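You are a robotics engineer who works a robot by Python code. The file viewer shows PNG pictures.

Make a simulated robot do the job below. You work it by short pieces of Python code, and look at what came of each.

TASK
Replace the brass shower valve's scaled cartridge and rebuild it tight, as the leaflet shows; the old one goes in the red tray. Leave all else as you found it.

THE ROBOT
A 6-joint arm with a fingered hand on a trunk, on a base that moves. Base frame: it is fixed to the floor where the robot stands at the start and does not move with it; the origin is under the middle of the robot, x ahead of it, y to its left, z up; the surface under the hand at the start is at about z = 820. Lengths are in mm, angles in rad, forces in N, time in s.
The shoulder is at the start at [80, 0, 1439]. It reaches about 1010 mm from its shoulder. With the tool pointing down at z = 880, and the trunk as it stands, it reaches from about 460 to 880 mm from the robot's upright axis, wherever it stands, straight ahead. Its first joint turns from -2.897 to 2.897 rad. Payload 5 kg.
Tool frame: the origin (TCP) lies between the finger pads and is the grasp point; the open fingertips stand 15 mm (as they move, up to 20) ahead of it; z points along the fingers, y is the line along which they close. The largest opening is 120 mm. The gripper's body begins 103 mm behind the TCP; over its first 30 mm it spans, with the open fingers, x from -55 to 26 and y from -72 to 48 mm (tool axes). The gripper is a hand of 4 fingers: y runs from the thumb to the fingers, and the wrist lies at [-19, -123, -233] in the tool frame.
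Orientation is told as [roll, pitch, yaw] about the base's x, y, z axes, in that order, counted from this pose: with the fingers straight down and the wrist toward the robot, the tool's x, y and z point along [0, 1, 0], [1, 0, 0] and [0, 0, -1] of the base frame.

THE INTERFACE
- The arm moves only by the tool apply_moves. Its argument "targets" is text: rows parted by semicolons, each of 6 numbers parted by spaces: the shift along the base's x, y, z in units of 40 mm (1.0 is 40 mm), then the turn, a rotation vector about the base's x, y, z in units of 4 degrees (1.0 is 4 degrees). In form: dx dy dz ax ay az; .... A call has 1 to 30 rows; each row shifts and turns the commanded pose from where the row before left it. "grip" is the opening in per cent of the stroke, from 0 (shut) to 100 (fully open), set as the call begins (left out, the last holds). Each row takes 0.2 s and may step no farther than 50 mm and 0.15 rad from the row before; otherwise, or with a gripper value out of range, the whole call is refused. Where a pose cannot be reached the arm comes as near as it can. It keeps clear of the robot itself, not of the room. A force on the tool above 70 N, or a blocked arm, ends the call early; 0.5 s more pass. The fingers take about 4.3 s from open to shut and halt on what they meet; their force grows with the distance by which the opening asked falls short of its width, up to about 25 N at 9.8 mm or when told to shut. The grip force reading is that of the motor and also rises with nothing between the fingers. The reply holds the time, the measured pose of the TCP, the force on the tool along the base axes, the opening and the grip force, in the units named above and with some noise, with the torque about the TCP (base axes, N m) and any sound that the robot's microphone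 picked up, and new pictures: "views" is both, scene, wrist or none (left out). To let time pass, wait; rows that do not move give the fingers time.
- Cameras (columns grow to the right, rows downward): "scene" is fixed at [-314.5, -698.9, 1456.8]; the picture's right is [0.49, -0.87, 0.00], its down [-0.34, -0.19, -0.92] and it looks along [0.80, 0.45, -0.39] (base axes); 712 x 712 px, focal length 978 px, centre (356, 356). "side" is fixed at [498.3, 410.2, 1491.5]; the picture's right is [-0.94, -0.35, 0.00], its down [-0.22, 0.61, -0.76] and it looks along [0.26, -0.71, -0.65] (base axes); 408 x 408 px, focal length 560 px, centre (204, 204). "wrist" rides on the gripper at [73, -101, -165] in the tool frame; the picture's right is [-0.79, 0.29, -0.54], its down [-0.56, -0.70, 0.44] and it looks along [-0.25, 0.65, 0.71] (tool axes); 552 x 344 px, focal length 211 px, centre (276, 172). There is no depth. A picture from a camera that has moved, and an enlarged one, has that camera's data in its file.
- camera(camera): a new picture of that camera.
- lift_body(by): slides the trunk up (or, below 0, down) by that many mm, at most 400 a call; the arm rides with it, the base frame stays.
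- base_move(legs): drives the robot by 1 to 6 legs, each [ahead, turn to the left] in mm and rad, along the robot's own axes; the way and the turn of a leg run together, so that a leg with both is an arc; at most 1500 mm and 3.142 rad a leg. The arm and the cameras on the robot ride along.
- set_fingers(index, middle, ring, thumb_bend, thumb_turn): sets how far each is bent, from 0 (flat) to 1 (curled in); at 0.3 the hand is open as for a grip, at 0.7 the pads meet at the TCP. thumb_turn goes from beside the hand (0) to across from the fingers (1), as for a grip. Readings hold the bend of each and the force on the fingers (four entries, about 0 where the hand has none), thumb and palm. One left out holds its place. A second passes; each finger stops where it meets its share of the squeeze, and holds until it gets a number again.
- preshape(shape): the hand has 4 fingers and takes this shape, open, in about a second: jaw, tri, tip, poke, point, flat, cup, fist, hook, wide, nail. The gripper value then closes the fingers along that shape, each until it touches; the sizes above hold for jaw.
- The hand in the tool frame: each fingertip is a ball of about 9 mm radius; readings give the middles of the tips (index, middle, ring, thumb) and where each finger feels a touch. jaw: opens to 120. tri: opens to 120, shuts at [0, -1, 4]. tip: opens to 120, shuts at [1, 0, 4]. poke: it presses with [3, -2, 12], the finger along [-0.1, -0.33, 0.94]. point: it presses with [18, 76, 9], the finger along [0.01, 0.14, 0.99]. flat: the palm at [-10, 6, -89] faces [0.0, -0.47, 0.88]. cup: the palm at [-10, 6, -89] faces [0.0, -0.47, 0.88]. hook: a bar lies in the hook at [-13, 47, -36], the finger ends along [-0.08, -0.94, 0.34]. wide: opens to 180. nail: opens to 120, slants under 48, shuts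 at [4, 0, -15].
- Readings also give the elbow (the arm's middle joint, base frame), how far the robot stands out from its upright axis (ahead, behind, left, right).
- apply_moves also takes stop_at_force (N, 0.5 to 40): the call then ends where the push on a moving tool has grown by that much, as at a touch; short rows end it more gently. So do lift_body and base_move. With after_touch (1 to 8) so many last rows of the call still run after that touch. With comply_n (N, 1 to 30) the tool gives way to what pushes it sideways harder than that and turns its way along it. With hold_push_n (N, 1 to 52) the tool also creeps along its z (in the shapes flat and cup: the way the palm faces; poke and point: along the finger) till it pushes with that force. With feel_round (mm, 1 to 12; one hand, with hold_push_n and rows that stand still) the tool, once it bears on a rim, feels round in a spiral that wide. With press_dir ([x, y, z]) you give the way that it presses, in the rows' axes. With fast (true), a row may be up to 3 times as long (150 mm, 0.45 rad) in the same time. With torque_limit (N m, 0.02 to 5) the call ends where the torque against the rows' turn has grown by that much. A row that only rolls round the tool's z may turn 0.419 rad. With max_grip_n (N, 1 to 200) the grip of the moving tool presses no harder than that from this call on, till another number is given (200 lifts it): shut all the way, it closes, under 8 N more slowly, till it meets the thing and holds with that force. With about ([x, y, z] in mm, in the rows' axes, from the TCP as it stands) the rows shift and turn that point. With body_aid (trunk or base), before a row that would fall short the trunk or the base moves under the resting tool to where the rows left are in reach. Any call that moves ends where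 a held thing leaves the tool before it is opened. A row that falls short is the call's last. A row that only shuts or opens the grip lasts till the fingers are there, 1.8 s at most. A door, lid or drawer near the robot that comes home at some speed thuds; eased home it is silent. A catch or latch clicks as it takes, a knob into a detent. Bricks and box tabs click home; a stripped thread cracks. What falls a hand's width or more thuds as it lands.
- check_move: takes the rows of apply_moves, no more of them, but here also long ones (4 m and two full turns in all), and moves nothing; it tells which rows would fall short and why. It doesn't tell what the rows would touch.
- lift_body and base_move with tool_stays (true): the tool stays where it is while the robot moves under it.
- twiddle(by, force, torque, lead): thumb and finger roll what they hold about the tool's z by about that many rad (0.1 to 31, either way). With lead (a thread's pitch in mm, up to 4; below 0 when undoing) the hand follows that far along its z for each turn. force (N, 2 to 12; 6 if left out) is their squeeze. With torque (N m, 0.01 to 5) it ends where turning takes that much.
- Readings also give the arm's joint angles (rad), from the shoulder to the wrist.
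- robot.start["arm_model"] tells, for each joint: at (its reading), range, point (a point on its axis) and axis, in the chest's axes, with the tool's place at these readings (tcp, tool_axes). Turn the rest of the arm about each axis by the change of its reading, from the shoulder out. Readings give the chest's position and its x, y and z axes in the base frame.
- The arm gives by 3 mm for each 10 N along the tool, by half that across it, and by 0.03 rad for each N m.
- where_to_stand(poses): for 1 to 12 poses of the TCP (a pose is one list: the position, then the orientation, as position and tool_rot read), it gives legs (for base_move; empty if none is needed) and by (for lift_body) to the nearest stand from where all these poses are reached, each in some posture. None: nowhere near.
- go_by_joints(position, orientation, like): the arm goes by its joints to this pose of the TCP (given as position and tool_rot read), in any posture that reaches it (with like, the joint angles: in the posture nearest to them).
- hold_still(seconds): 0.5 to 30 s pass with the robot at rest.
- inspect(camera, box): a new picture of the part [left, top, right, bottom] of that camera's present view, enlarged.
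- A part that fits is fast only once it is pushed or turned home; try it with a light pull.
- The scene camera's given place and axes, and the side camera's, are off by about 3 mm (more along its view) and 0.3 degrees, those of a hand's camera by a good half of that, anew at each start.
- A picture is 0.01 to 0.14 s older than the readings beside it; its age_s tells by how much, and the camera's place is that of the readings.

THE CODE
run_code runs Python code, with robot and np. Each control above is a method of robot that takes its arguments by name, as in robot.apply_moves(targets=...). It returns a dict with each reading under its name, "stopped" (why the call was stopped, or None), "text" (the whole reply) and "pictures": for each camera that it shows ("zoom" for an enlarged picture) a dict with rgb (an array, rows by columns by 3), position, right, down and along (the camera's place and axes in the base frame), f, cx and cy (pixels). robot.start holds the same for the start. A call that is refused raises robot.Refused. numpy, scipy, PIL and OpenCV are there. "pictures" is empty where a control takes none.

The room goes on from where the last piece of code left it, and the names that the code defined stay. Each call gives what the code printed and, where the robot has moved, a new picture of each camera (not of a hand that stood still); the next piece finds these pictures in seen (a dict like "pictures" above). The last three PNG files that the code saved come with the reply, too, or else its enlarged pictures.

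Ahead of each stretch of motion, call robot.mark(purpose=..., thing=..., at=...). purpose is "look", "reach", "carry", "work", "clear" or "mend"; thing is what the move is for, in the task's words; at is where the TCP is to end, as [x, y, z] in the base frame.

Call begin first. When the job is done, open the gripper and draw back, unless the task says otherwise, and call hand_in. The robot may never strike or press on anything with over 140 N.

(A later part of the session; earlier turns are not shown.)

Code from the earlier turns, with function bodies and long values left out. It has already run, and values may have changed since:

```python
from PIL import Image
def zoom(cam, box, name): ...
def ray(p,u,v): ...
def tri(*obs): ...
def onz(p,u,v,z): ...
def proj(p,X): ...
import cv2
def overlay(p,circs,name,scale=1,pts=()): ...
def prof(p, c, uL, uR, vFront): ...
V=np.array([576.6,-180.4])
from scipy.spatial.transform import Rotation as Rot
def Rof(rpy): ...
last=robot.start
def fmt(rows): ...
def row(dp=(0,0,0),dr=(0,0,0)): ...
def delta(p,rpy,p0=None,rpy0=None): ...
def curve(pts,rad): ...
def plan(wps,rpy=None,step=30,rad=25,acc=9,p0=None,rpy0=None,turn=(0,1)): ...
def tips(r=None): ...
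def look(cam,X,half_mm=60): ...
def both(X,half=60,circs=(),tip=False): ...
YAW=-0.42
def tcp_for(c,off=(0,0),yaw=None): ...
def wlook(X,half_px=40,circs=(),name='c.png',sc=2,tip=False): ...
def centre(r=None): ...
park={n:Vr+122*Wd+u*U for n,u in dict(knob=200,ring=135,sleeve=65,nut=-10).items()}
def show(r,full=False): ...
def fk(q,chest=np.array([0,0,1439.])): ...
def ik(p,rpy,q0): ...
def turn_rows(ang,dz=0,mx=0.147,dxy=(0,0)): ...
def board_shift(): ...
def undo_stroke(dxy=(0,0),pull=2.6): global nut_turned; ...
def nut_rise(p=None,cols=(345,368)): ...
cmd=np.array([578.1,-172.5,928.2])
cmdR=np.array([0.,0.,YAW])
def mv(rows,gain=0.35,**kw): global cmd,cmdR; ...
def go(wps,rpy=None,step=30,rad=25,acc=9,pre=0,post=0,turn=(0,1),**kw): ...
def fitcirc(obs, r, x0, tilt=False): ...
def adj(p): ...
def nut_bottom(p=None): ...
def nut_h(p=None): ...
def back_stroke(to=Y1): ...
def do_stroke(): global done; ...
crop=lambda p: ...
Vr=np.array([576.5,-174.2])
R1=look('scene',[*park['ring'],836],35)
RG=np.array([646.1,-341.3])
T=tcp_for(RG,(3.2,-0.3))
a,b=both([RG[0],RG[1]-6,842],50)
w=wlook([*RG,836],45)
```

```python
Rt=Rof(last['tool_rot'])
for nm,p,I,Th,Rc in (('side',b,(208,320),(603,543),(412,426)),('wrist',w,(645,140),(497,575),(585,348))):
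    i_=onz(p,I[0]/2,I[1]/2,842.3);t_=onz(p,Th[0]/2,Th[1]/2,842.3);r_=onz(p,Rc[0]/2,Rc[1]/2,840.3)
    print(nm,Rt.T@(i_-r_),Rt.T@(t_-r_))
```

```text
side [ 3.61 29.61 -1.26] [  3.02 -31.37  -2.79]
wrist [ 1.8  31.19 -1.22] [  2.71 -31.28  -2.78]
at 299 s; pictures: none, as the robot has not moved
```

```python
mv([row((-0.6,-1.6,0.5)),row((-0.3,-1.0,-1.2))])
mv([row()]*5,grip=0,max_grip_n=8,hold_push_n=3)
a,b=both([RG[0],RG[1]-6,842],50)
w=wlook([*RG,836],45)
```

```text
time_s: 299.3 | position: [644.5, -345.2, 826.4] | tool_rot: [0.0, -0.025, -0.414] | contact_force: [0.0, 2.0, 3.9] | ft_torque: [0.04, -0.01, 0.01] | width: 44.4 | gripper_force: 0.0 | bend: [0.65, 0.93, 0.95, 0.45, 1.0] | finger forces: [0.9, 0.0, 0.0, 0.0, 1.6, 0.0] | fingertips: [[3.2, 31.2, -15.3], [-11.1, -4.4, -56.2], [-32.9, -7.5, -65.2], [1.6, -31.1, -16.9]] | touch: [[6.6, 26.8, -5.0], -, -, [2.5, -33.5, -6.6]] | joints allow a turn about the tool's z of: [1.571, -1.047]
   chest [1.4, 0.1, 1438.4] 0.0 [-0.0001, 0.0]
   cmd [ 644.83 -346.09  825.86] [0.0, -0.025, -0.414]
time_s: 301.3 | position: [644.7, -346.5, 826.1] | tool_rot: [0.0, -0.025, -0.414] | contact_force: [-0.4, -0.4, 3.5] | mean force: [0.27, -0.23, 3.0] | ft_torque: [0.02, 0.01, 0.02] | width: 29.7 | gripper_force: 8.0 | bend: [0.71, 1.0, 1.0, 0.48, 1.0] | finger forces: [9.2, 0.0, 0.1, 0.1, 9.8, 0.1] | fingertips: [[3.7, 23.2, -15.0], [-11.6, -4.6, -67.3], [-33.0, -6.4, -75.0], [3.5, -26.2, -17.0]] | touch: [[4.0, 16.1, -14.2], -, -, [3.1, -19.8, -13.6]] | joints allow a turn about the tool's z of: [1.571, -1.047]
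   chest [0.4, 0.4, 1438.4] 0.0 [-0.0003, 0.0001]
   cmd [ 644.78 -346.23  825.05] [0.0, -0.025, -0.414]
at 301 s; pictures: scene, wrist, side, a.png, b.png, c.png
```

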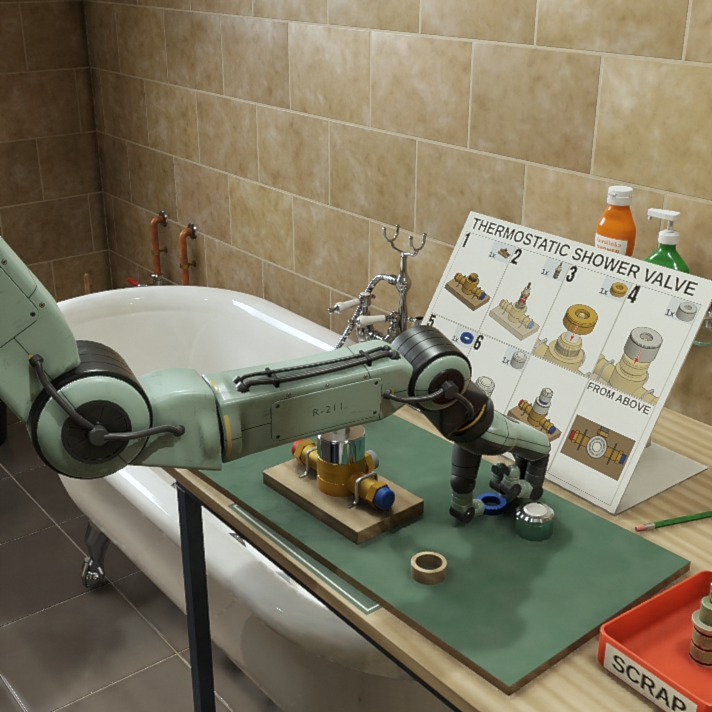

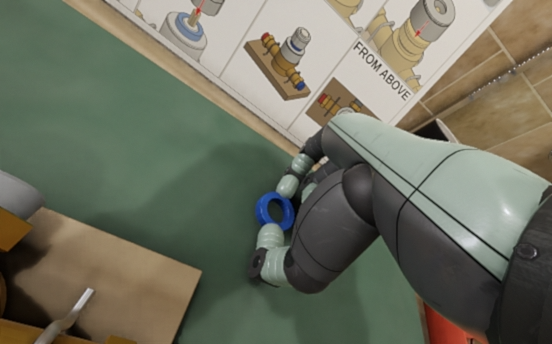

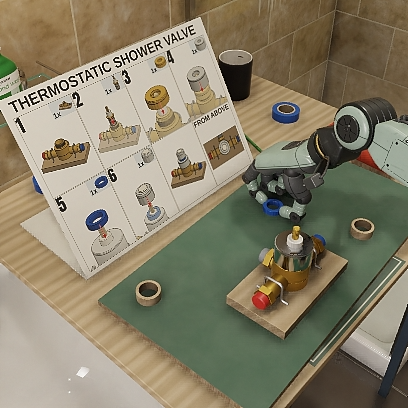

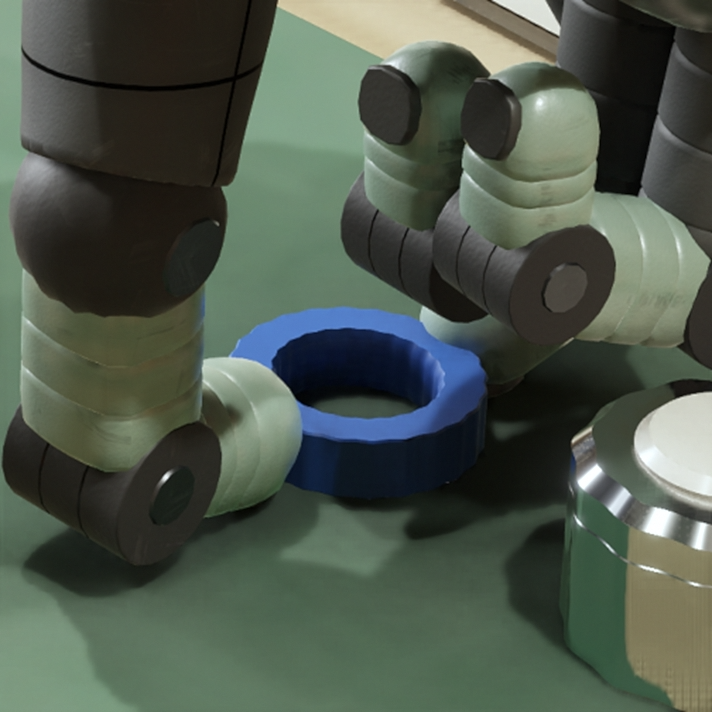

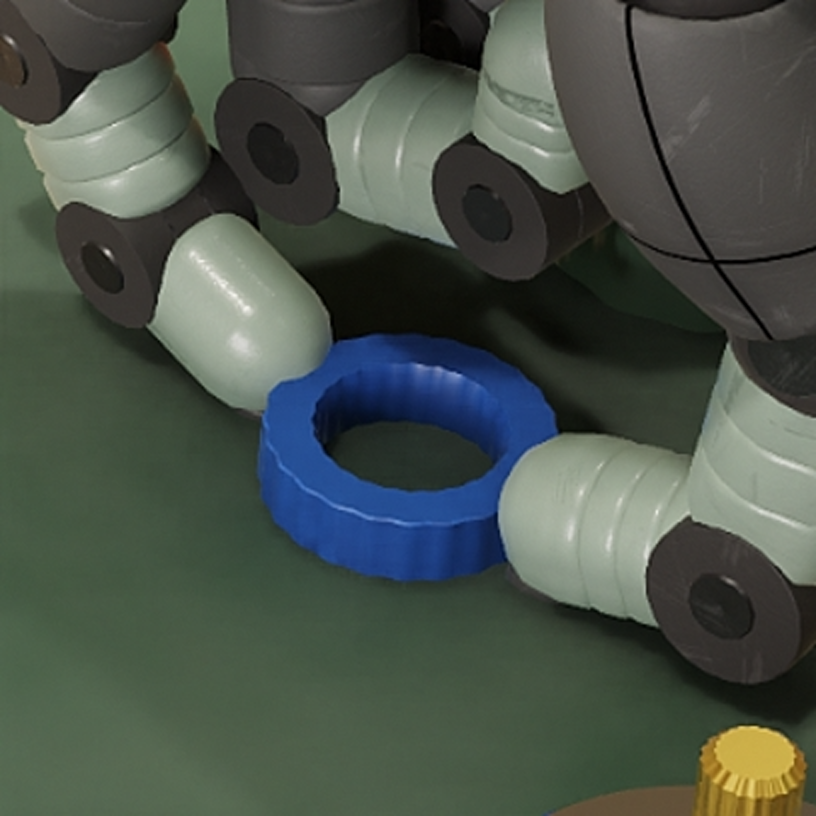

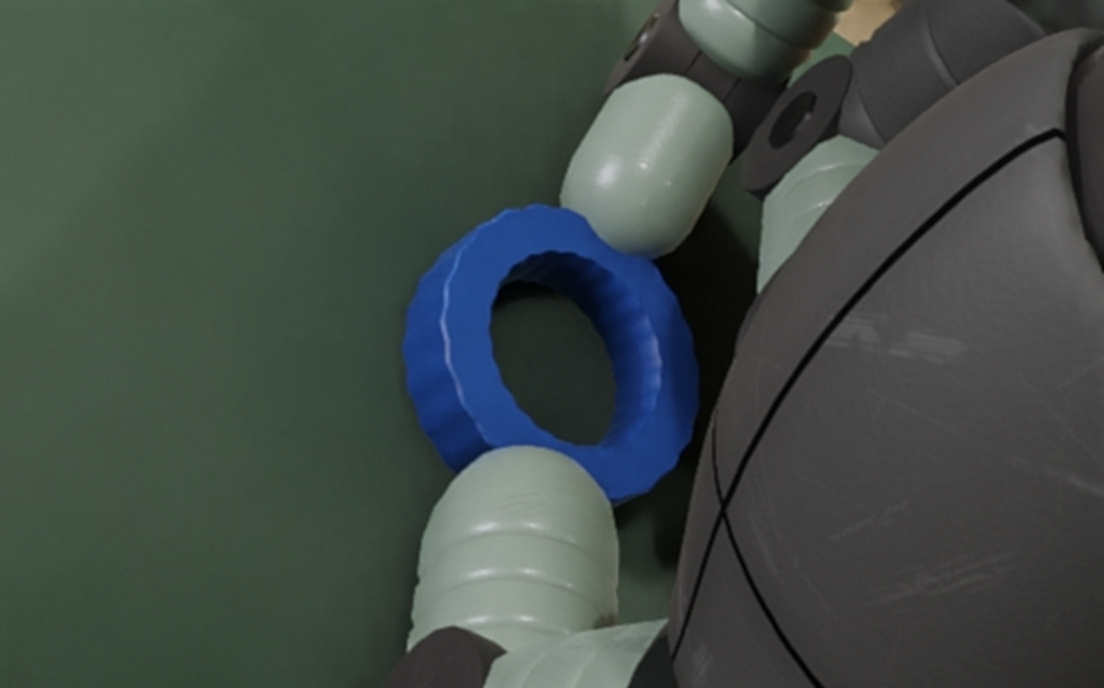

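```python
T=tcp_for(Vr,(3.5,-1.8))
robot.mark(purpose='carry',thing='blue ring, onto the valve',at=[*T,920])
rows=[row((0,0,z)) for z in (2,4)]
rows+=plan([[cmd[0],cmd[1],975],[*T,978],[*T,956]],[0,-0.025,YAW],step=28,rad=[70,18],acc=6,p0=cmd+(0,0,6),rpy0=cmdR)+[row()]
mv(rows)
a,b=both([*V,950],45)
w=wlook([*Vr,962],45)
```

```text
time_s: 305.3 | position: [576.4, -176.3, 955.5] | tool_rot: [0.004, -0.023, -0.426] | contact_force: [0.7, -0.9, 0.1] | ft_torque: [0.0, -0.01, 0.02] | width: 28.4 | gripper_force: 7.7 | bend: [0.71, 1.0, 1.0, 0.48, 1.0] | finger forces: [7.0, 0.0, 0.0, 0.0, 7.4, 0.0] | fingertips: [[3.6, 22.7, -14.4], [-10.9, -2.3, -69.2], [-32.3, -5.0, -77.5], [2.8, -25.7, -16.6]] | touch: [[2.9, 15.5, -11.1], -, -, [1.8, -18.7, -6.4]] | joints allow a turn about the tool's z of: [1.396, -1.571]
   chest [0.9, 0.2, 1438.4] 0.0 [0.0001, -0.0001]
   cmd [ 576.61 -177.49  955.83] [0.001, -0.024, -0.422]
at 305 s; pictures: scene, wrist, side, a.png, b.png, c.png
```

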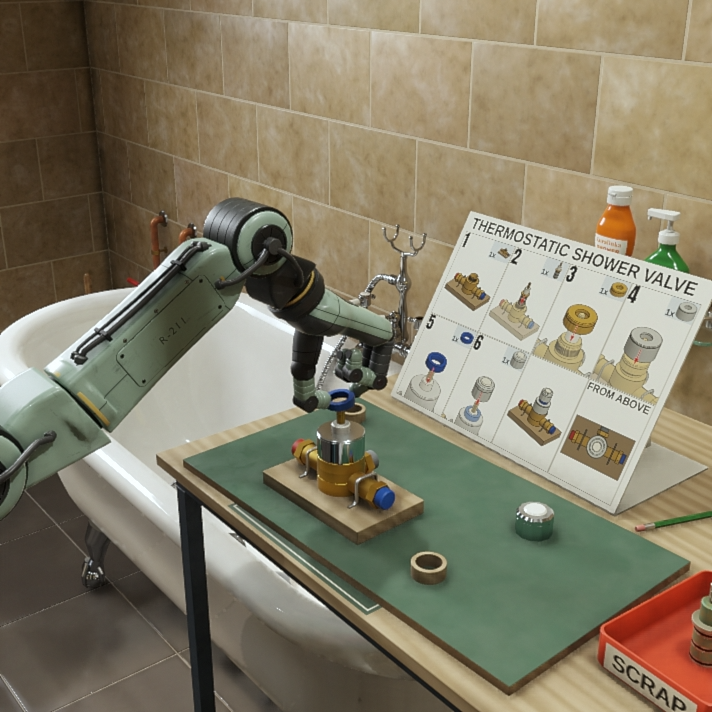

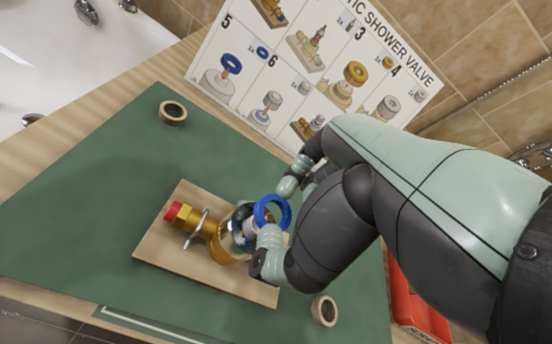

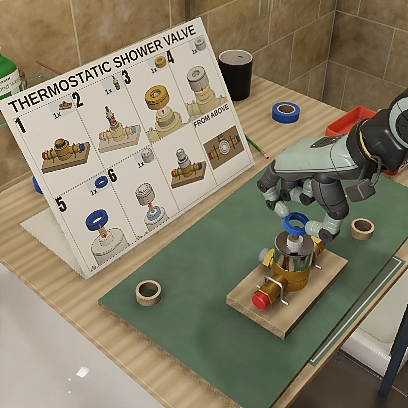

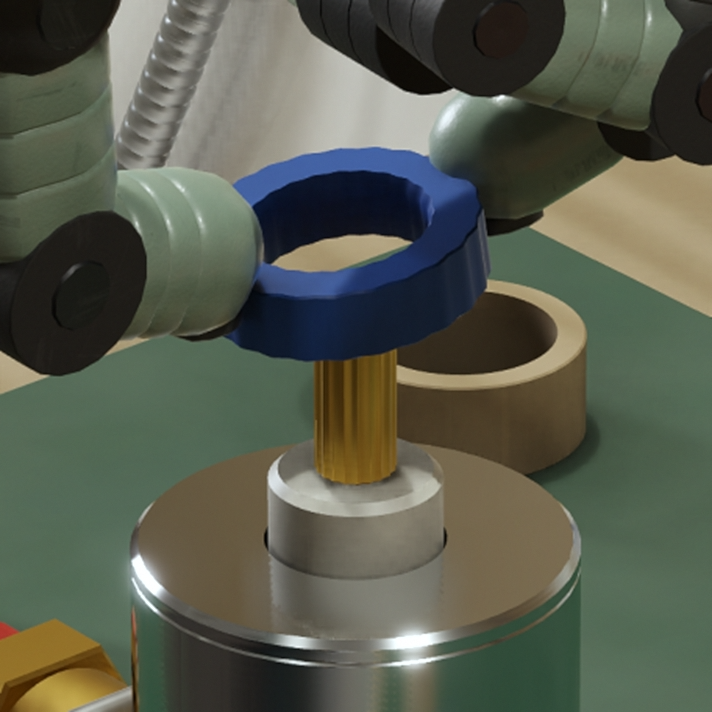

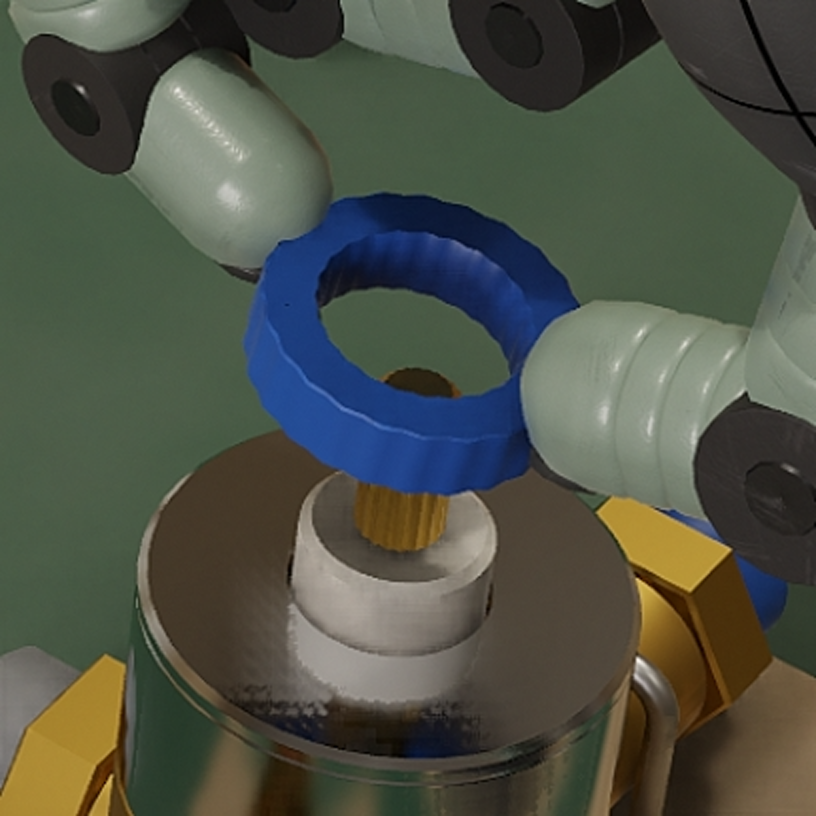

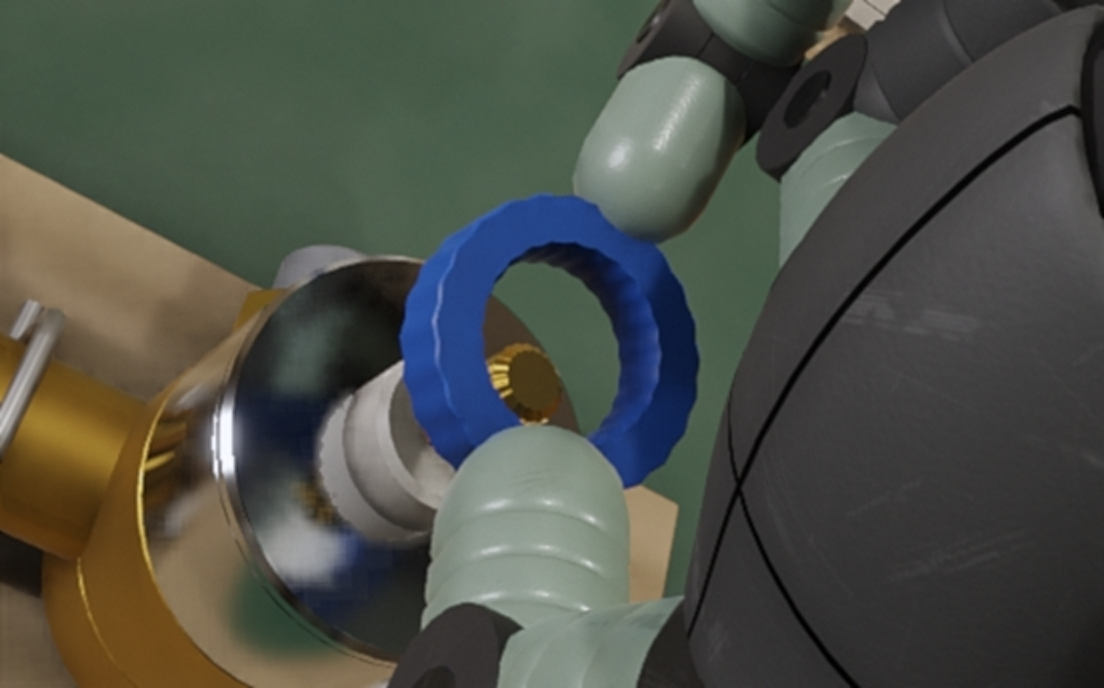

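```python
obs=[(adj(a),1,[(253,205),(280,185),(310,173),(350,170),(395,175),(425,190),(433,210),(415,240),(375,260),(320,272),(280,268)],11.95,0),
     (adj(a),1,[(240,177),(280,158),(340,148),(400,150),(478,205),(455,248),(400,279),(335,297),(275,296)],17.8,0),
     (adj(b),2,[(318,295),(335,255),(385,232),(440,235),(490,258),(525,300),(470,395),(420,396),(370,377),(332,340)],11.95,0),
     (adj(b),2,[(345,199),(400,194),(460,207),(520,238),(565,285),(262,290),(285,360),(350,411),(420,435),(490,436)],17.8,0)]
fit,res=fitcirc(obs,0,[576,-180,966],True);print(fit,res)
n=np.array([fit[3],fit[4],1]);n/=np.linalg.norm(n);print(np.degrees(np.arccos(n[2])),Rof(last['tool_rot']).T@n)
rv=np.cross(n,[0,0,1]);rv=rv/np.linalg.norm(rv)*np.arccos(n[2]);print(rv)
Vc=np.array([576.16,-180.2]);off=np.r_[Vr-Vc,0.6]
topR=np.array(fit[:3])+off;rel=topR-np.array(last['position']);print('ring top from TCP',rel,Rof(last['tool_rot']).T@rel)
print(robot.check_move(targets=fmt([row((0,0,-35),rv)]))['text'])
```

```text
[576.322, -177.334, 967.13, -0.153, 0.059] 0.25
9.312578207063614 [-0.01 -0.14 -0.99]
[ 0.06  0.15 -0.  ]
ring top from TCP [ 0.26  4.97 12.23] [  4.68  -1.53 -12.25]
every row is in reach
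fingertips at the last pose, as now bent (base frame): [[601.0, -184.0, 932.0], [579.0, -190.0, 989.0], [568.0, -210.0, 998.0], [556.0, -165.0, 940.0]]
at 305 s; pictures: scene, wrist, side
```

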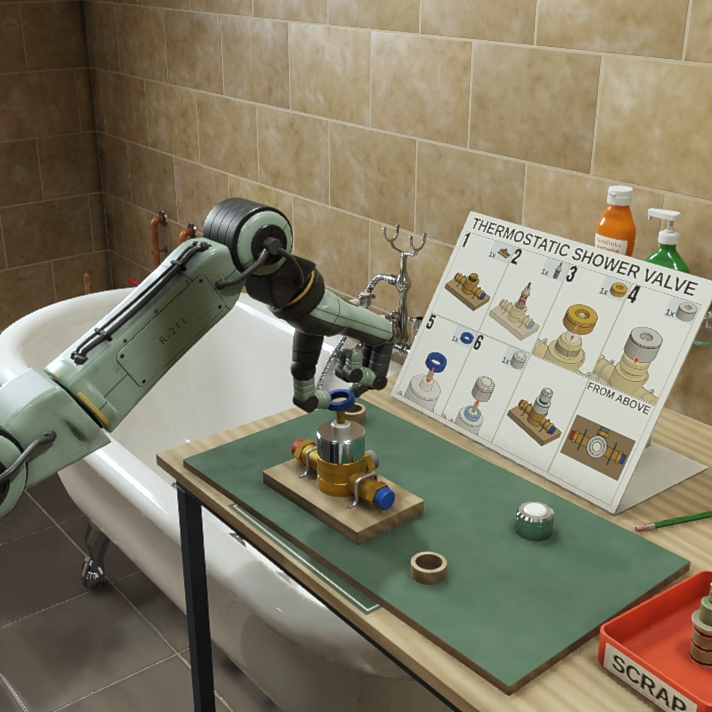

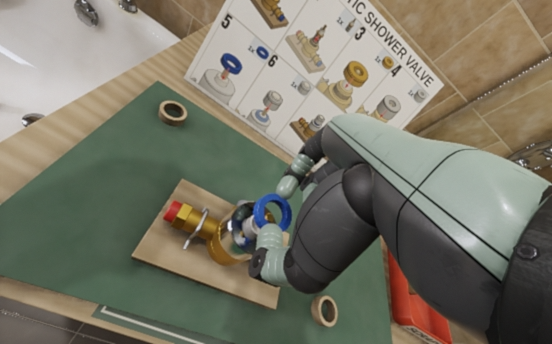

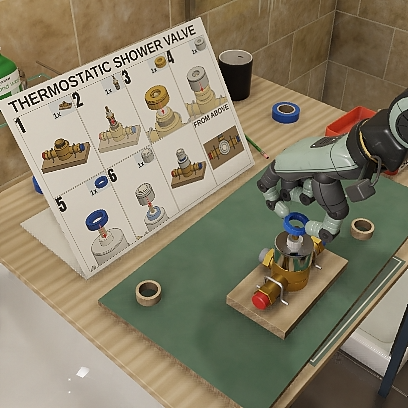

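```python
rv2=0.85*rv;Rr=Rot.from_rotvec(rv2)
mid=rel-4.2*n
target=np.r_[Vr,941.5]-Rr.apply(mid)
dp=target-np.array(last['position']);print(target,dp)
wl=np.array([0.3,0.4,0.3,0,0]);wz=np.array([0.1,0.22,0.3,0.25,0.13])
mv([row((dp[0]*i,dp[1]*i,dp[2]*j),rv2*i) for i,j in zip(wl,wz)]+[row()])
a,b=both([*V,935],40)
w=wlook([*Vr,940],45)
```

```text
[ 574.56 -178.52  933.37] [ -1.84  -2.22 -22.13]
time_s: 306.7 | position: [573.3, -179.7, 931.9] | tool_rot: [-0.009, 0.111, -0.426] | contact_force: [0.1, -0.1, -0.8] | ft_torque: [0.0, 0.04, -0.01] | width: 28.4 | gripper_force: 8.0 | bend: [0.71, 1.0, 1.0, 0.48, 1.0] | finger forces: [7.0, 0.1, 0.0, 0.0, 7.5, 0.0] | fingertips: [[3.6, 22.7, -14.4], [-10.9, -2.3, -69.2], [-32.3, -5.0, -77.5], [2.8, -25.7, -16.6]] | touch: [[3.1, 16.6, -11.2], -, -, [2.3, -19.2, -9.0]] | joints allow a turn about the tool's z of: [1.222, -1.571]
   chest [0.9, 0.2, 1438.4] 0.0 [0.0001, 0.0]
   cmd [ 574.25 -179.7   933.07] [-0.007, 0.113, -0.423]
at 307 s; pictures: scene, wrist, side, a.png, b.png, c.png
```

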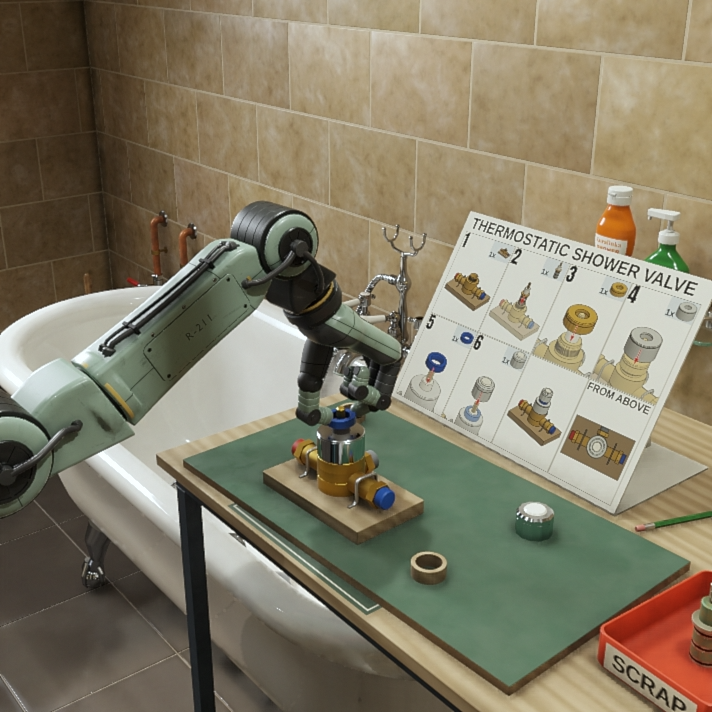

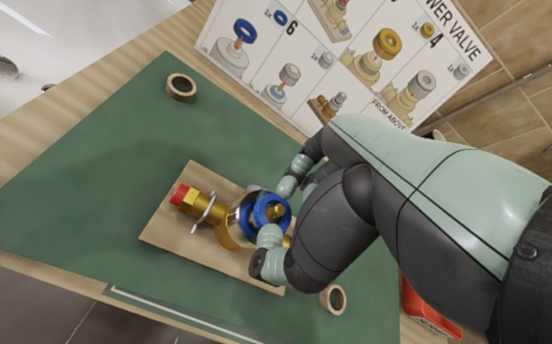

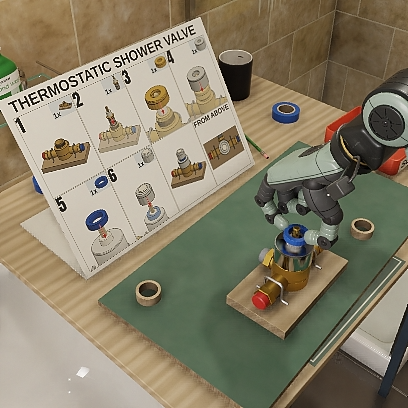

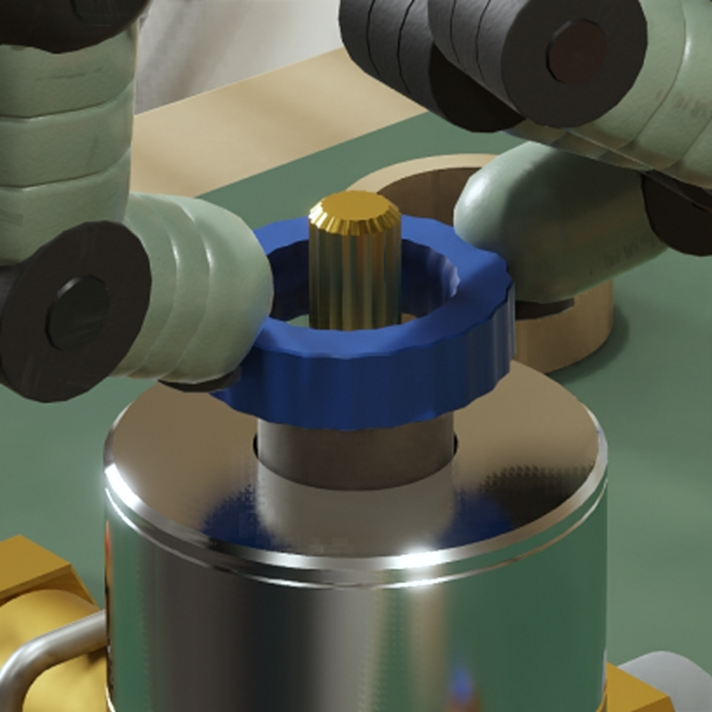

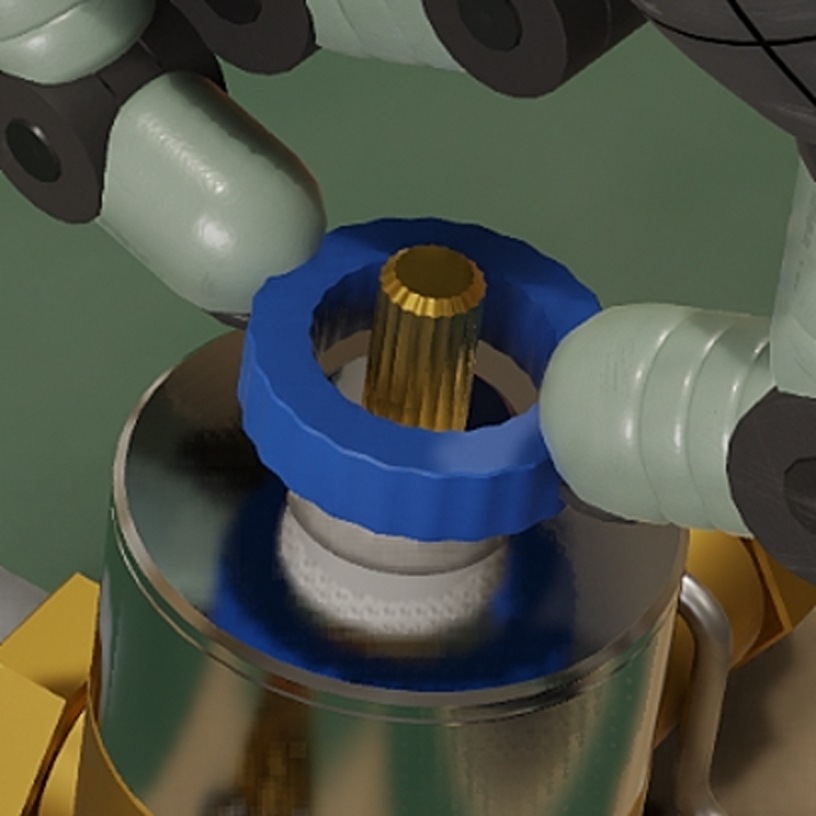

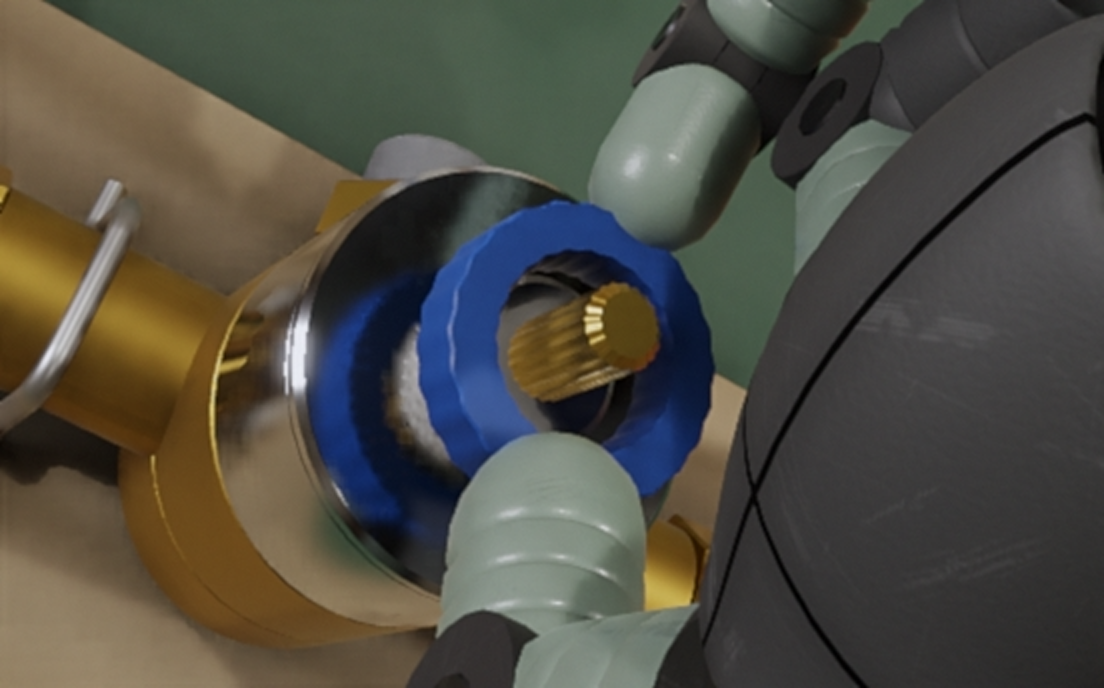

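```python
obs=[(adj(a),1,[(270,252),(300,241),(410,240),(440,255),(458,280),(440,308),(400,325),(345,331),(300,327),(275,319)],11.95,0),
     (adj(a),1,[(260,227),(300,217),(410,216),(450,227),(512,283),(490,322),(440,343),(390,354),(330,357),(280,351)],17.8,0),
     (adj(b),2,[(310,335),(320,298),(360,269),(500,290),(535,325),(520,415),(470,431),(410,427),(360,407),(325,372)],11.95,0),
     (adj(b),2,[(340,228),(390,218),(450,221),(520,240),(580,280),(252,320),(275,392),(335,442),(420,472),(510,470)],17.8,0)]
fit,res=fitcirc(obs,0,[576,-180,944],True);print(fit,res)
n=np.array([fit[3],fit[4],1]);n/=np.linalg.norm(n)
err=Vc-(np.array(fit[:3])-5.5*n)[:2];print(err)
if np.linalg.norm(err)<3:
    mv([row((*err*0.9,0)),row((0,0,-1))]+[row((0,0,-1.8))]*7,stop_at_force=2)
a,b=both([*V,935],40)
```

```text
[575.332, -180.074, 944.089, -0.02, 0.009] 0.34
[ 0.72 -0.08]
time_s: 308.3 | position: [575.5, -179.8, 930.7] | tool_rot: [-0.009, 0.111, -0.426] | contact_force: [-0.6, 0.8, 0.3] | ft_torque: [0.02, -0.03, 0.0] | width: 28.8 | gripper_force: 7.6 | bend: [0.71, 1.0, 1.0, 0.48, 1.0] | finger forces: [7.8, 0.0, 0.0, 0.0, 9.0, 0.0] | fingertips: [[3.6, 22.7, -14.4], [-10.9, -2.3, -69.2], [-32.3, -5.0, -77.5], [3.7, -24.8, -16.2]] | touch: [[3.5, 16.9, -11.0], -, -, [1.5, -17.6, -7.9]] | joints allow a turn about the tool's z of: [1.222, -1.571] | stopped in row 5: the force on the tool changed by as much as was asked; the commanded pose now lies on the row's line, as far along as the tool got
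   chest [0.7, 0.3, 1438.4] 0.0001 [-0.0001, 0.0]
   cmd [ 575.5 -179.8  930.7] [-0.009, 0.111, -0.426]
at 308 s; pictures: scene, wrist, side, a.png, b.png
```

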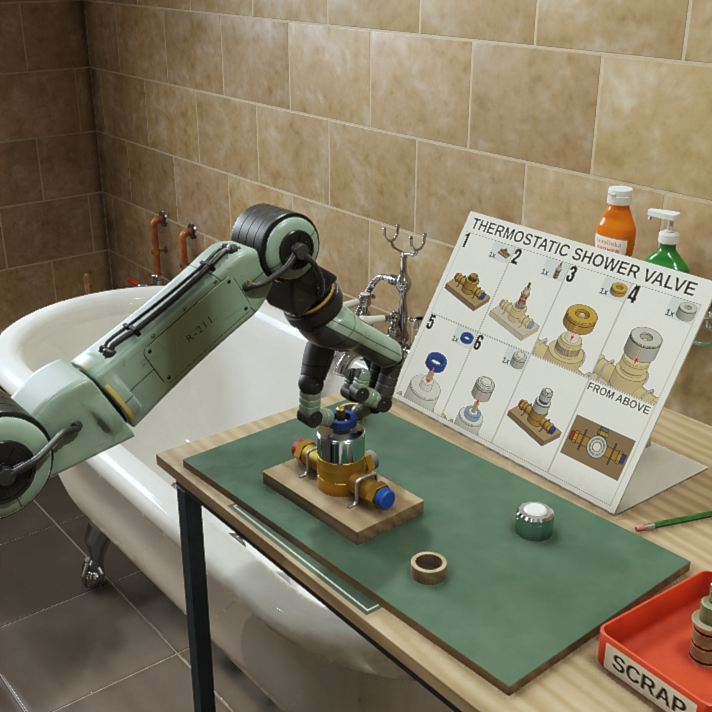

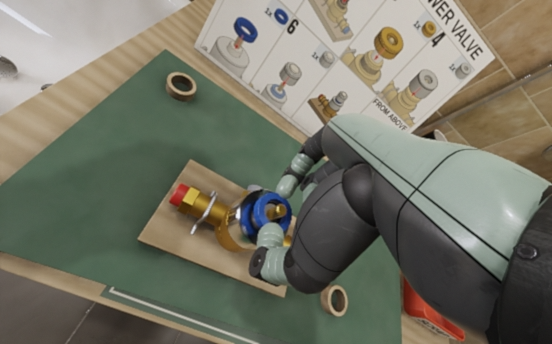

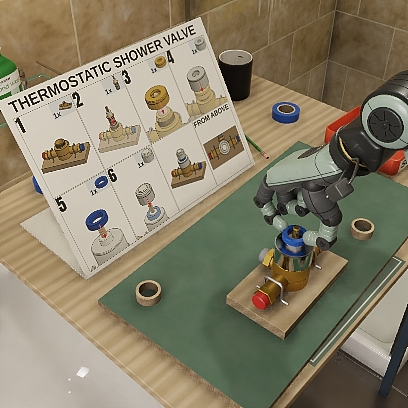

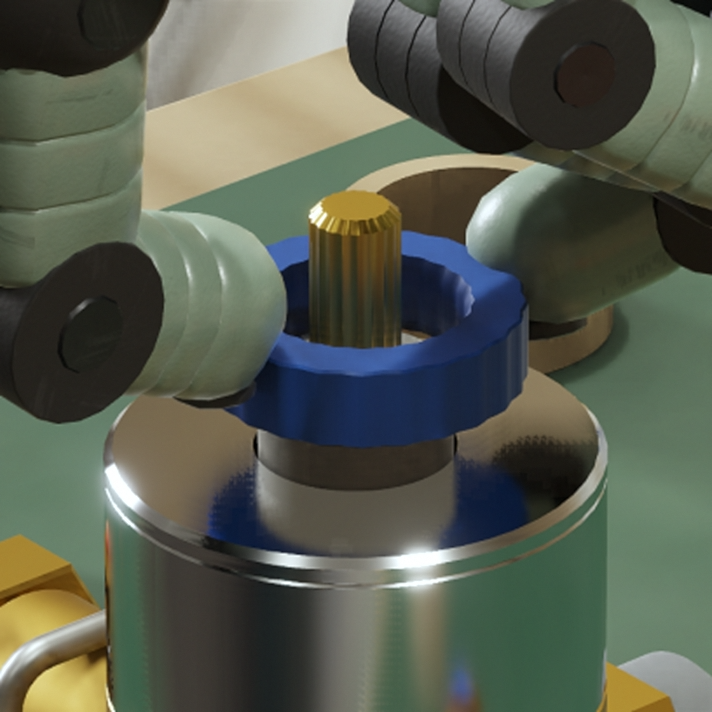

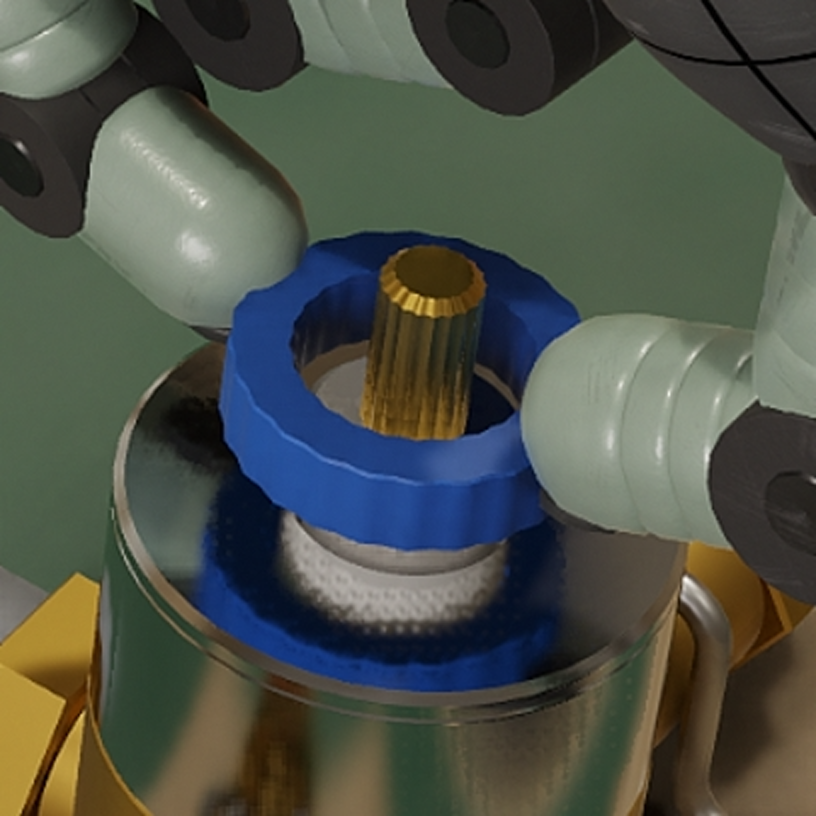

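```python
mv([row((-1.1,0.55,0.1)),row((0,0,-0.4))]+[row((0,0,-1.5))]*7,stop_at_force=2.2)
a,b=both([*V,935],40)
```

```text
time_s: 310.8 | position: [572.7, -179.3, 921.1] | tool_rot: [-0.009, 0.111, -0.426] | contact_force: [-0.4, -0.5, 2.2] | ft_torque: [-0.04, 0.0, 0.03] | width: 29.0 | gripper_force: 7.9 | bend: [0.71, 1.0, 1.0, 0.48, 1.0] | finger forces: [8.2, 0.0, 0.0, 0.1, 8.4, 0.0] | fingertips: [[4.5, 24.4, -15.2], [-10.9, -2.3, -69.2], [-32.3, -5.0, -77.5], [3.6, -25.5, -17.5]] | touch: [[4.1, 17.9, -10.8], -, -, [2.2, -18.3, -8.7]] | joints allow a turn about the tool's z of: [1.396, -1.745] | stopped in row 9: the force on the tool changed by as much as was asked; the commanded pose now lies on the row's line, as far along as the tool got
   chest [0.7, 0.3, 1438.3] 0.0 [-0.0001, 0.0]
   cmd [ 572.7  -179.3   920.44] [-0.009, 0.111, -0.426]
at 311 s; pictures: scene, wrist, side, a.png, b.png
```

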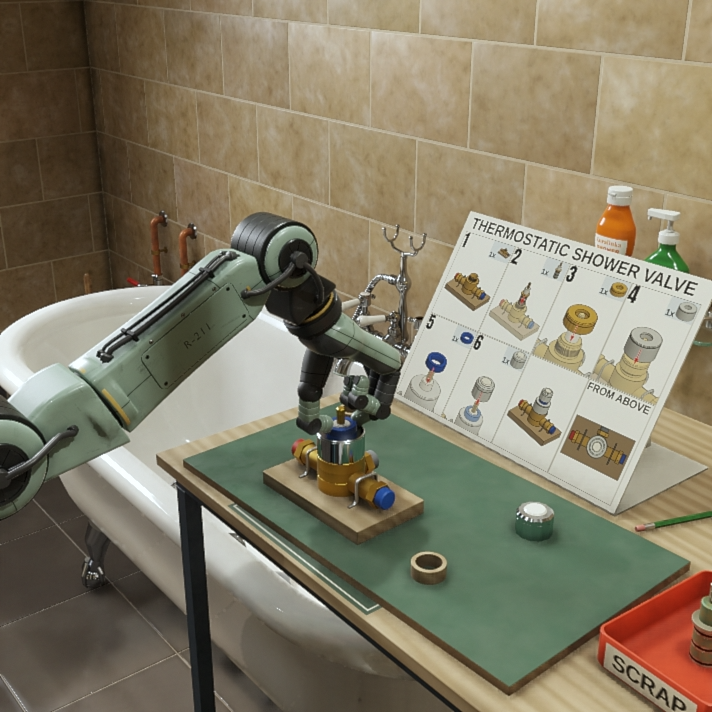

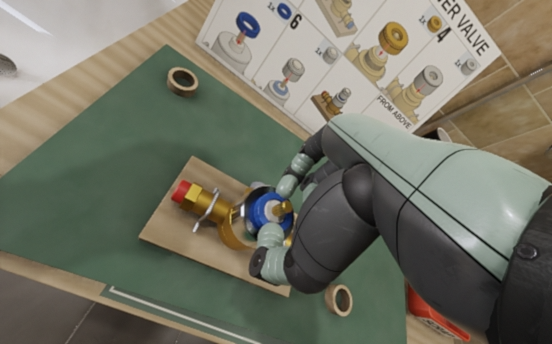

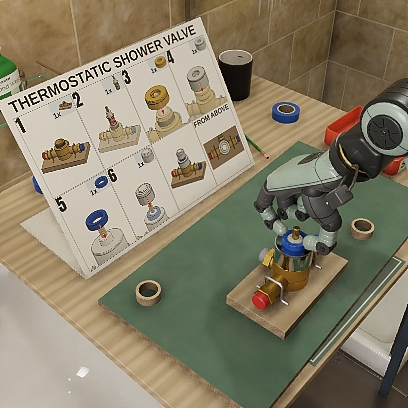

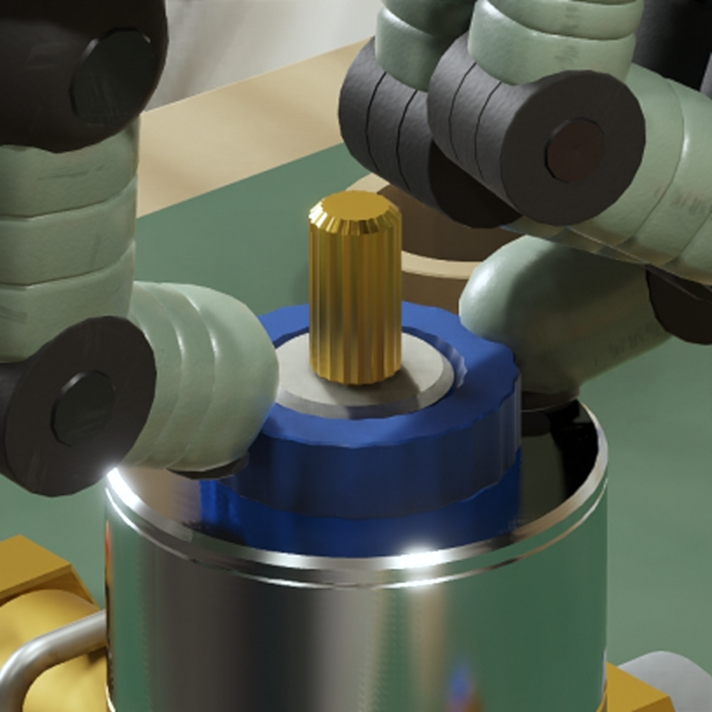

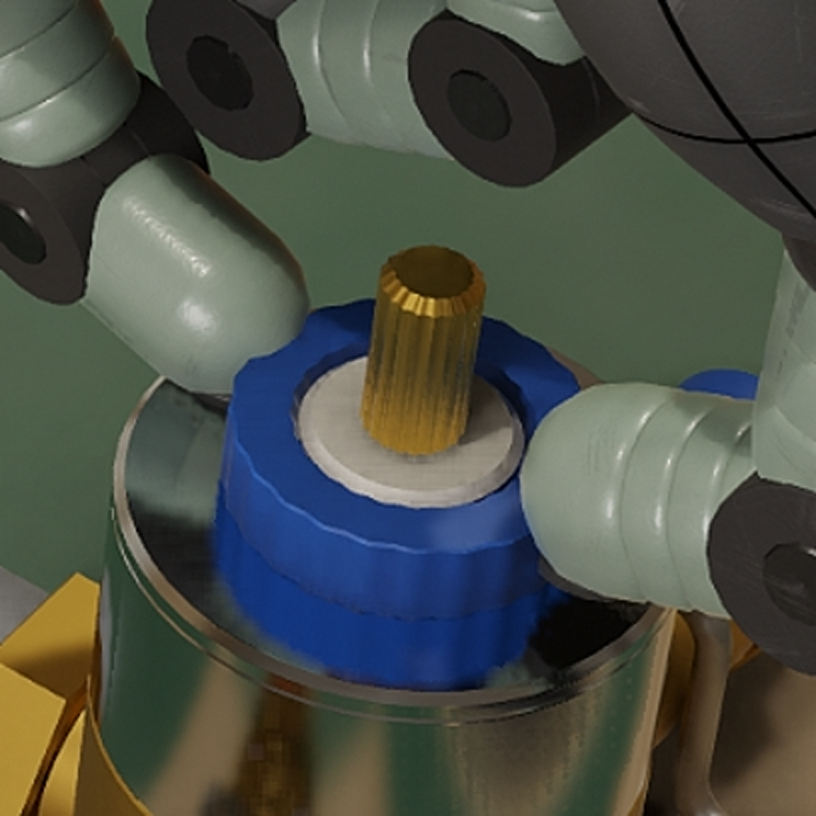

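```python
robot.mark(purpose='clear',thing='blue ring',at=[*Vr,965])
mv([row((0,0,0.6)),row(),row()],grip=37,gain=0.5)
P=np.array([622.7,-403.8])
robot.mark(purpose='reach',thing='chrome knob',at=[*P,851.5])
go([[cmd[0],cmd[1],978],[*P,975],[*P,905]],[0,0,YAW],step=40,rad=[20,65],acc=9,turn=(0.12,0.9))
show(robot.preshape(shape='tri'))
go([[*P,851.5]],[0,0,YAW],step=8,acc=4,grip=46)
a,b=both([P[0],P[1]-5,850],52)
A_r2=look('scene',[*V,935],40);B_r2=look('side',[*V,935],40)
Image.fromarray(np.hstack([A_r2['rgb'],cv2.resize(B_r2['rgb'],(712,712))])).save('c.png')
```

```text
time_s: 312.7 | position: [573.0, -179.5, 921.2] | tool_rot: [-0.009, 0.111, -0.426] | contact_force: [0.9, -1.0, 0.1] | mean force: [0.06, -0.22, 0.16] | ft_torque: [0.02, -0.01, 0.0] | width: 45.5 | gripper_force: 0.0 | bend: [0.64, 0.93, 0.95, 0.45, 1.0] | finger forces: [0.7, 0.0, 0.0, 0.0, 0.0, 0.0] | fingertips: [[2.2, 31.4, -15.0], [-11.3, -3.8, -56.0], [-32.4, -9.1, -65.8], [2.6, -33.8, -16.4]] | touch: [[6.0, 28.3, -4.1], -, -, -] | joints allow a turn about the tool's z of: [1.396, -1.745]
   chest [0.6, -0.2, 1438.7] 0.0 [0.0002, -0.0001]
   cmd [ 572.85 -179.4   921.12] [-0.009, 0.111, -0.426]
time_s: 315.7 | position: [623.2, -404.3, 903.7] | tool_rot: [0.002, 0.01, -0.417] | contact_force: [0.6, -0.1, -1.1] | ft_torque: [0.02, -0.01, -0.01] | width: 44.7 | gripper_force: 0.0 | bend: [0.65, 0.93, 0.95, 0.45, 1.0] | finger forces: [0.0, 0.0, 0.0, 0.1, 0.1, 0.1] | fingertips: [[2.4, 31.9, -15.5], [-10.4, -4.4, -54.9], [-32.4, -9.1, -65.8], [2.6, -33.8, -16.4]] | joints allow a turn about the tool's z of: [1.92, -1.047]
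   chest [0.5, -0.3, 1438.7] 0.0 [0.0001, -0.0002]
   cmd [ 622.8  -403.9   904.74] [0.001, 0.003, -0.419]
time_s: 316.6 | position: [623.4, -404.1, 903.9] | tool_rot: [0.002, 0.01, -0.417] | contact_force: [-0.2, 0.5, 0.4] | ft_torque: [-0.02, 0.04, -0.03] | width: 109.0 | gripper_force: 0.0 | bend: [0.31, 0.36, 0.95, 0.34, 0.97] | finger forces: [0.1, 0.0, 0.0, 0.1, 0.1, 0.1] | fingertips: [[10.8, 67.1, 3.8], [-11.1, 59.5, 4.9], [-32.4, -9.1, -65.8], [1.1, -69.6, 2.3]]
   chest [0.5, -0.2, 1438.7] 0.0 [0.0001, -0.0001]
time_s: 318.8 | position: [622.8, -405.0, 851.9] | tool_rot: [-0.005, 0.002, -0.417] | contact_force: [-0.2, -0.1, -0.1] | ft_torque: [0.01, 0.0, 0.0] | width: 54.7 | gripper_force: 0.1 | bend: [0.51, 0.52, 0.95, 0.51, 1.0] | finger forces: [0.1, 0.0, 0.0, 0.0, 0.0, 0.1] | fingertips: [[10.7, 36.4, 4.7], [-10.6, 35.8, 4.4], [-33.0, -7.6, -66.5], [-0.2, -36.6, 2.8]] | joints allow a turn about the tool's z of: [1.571, -0.873]
   chest [0.4, -0.1, 1438.7] 0.0 [0.0, -0.0001]
   cmd [ 622.72 -404.04  851.58] [-0.002, 0.001, -0.419]
at 319 s; pictures: scene, wrist, side, a.png, b.png, c.png
```

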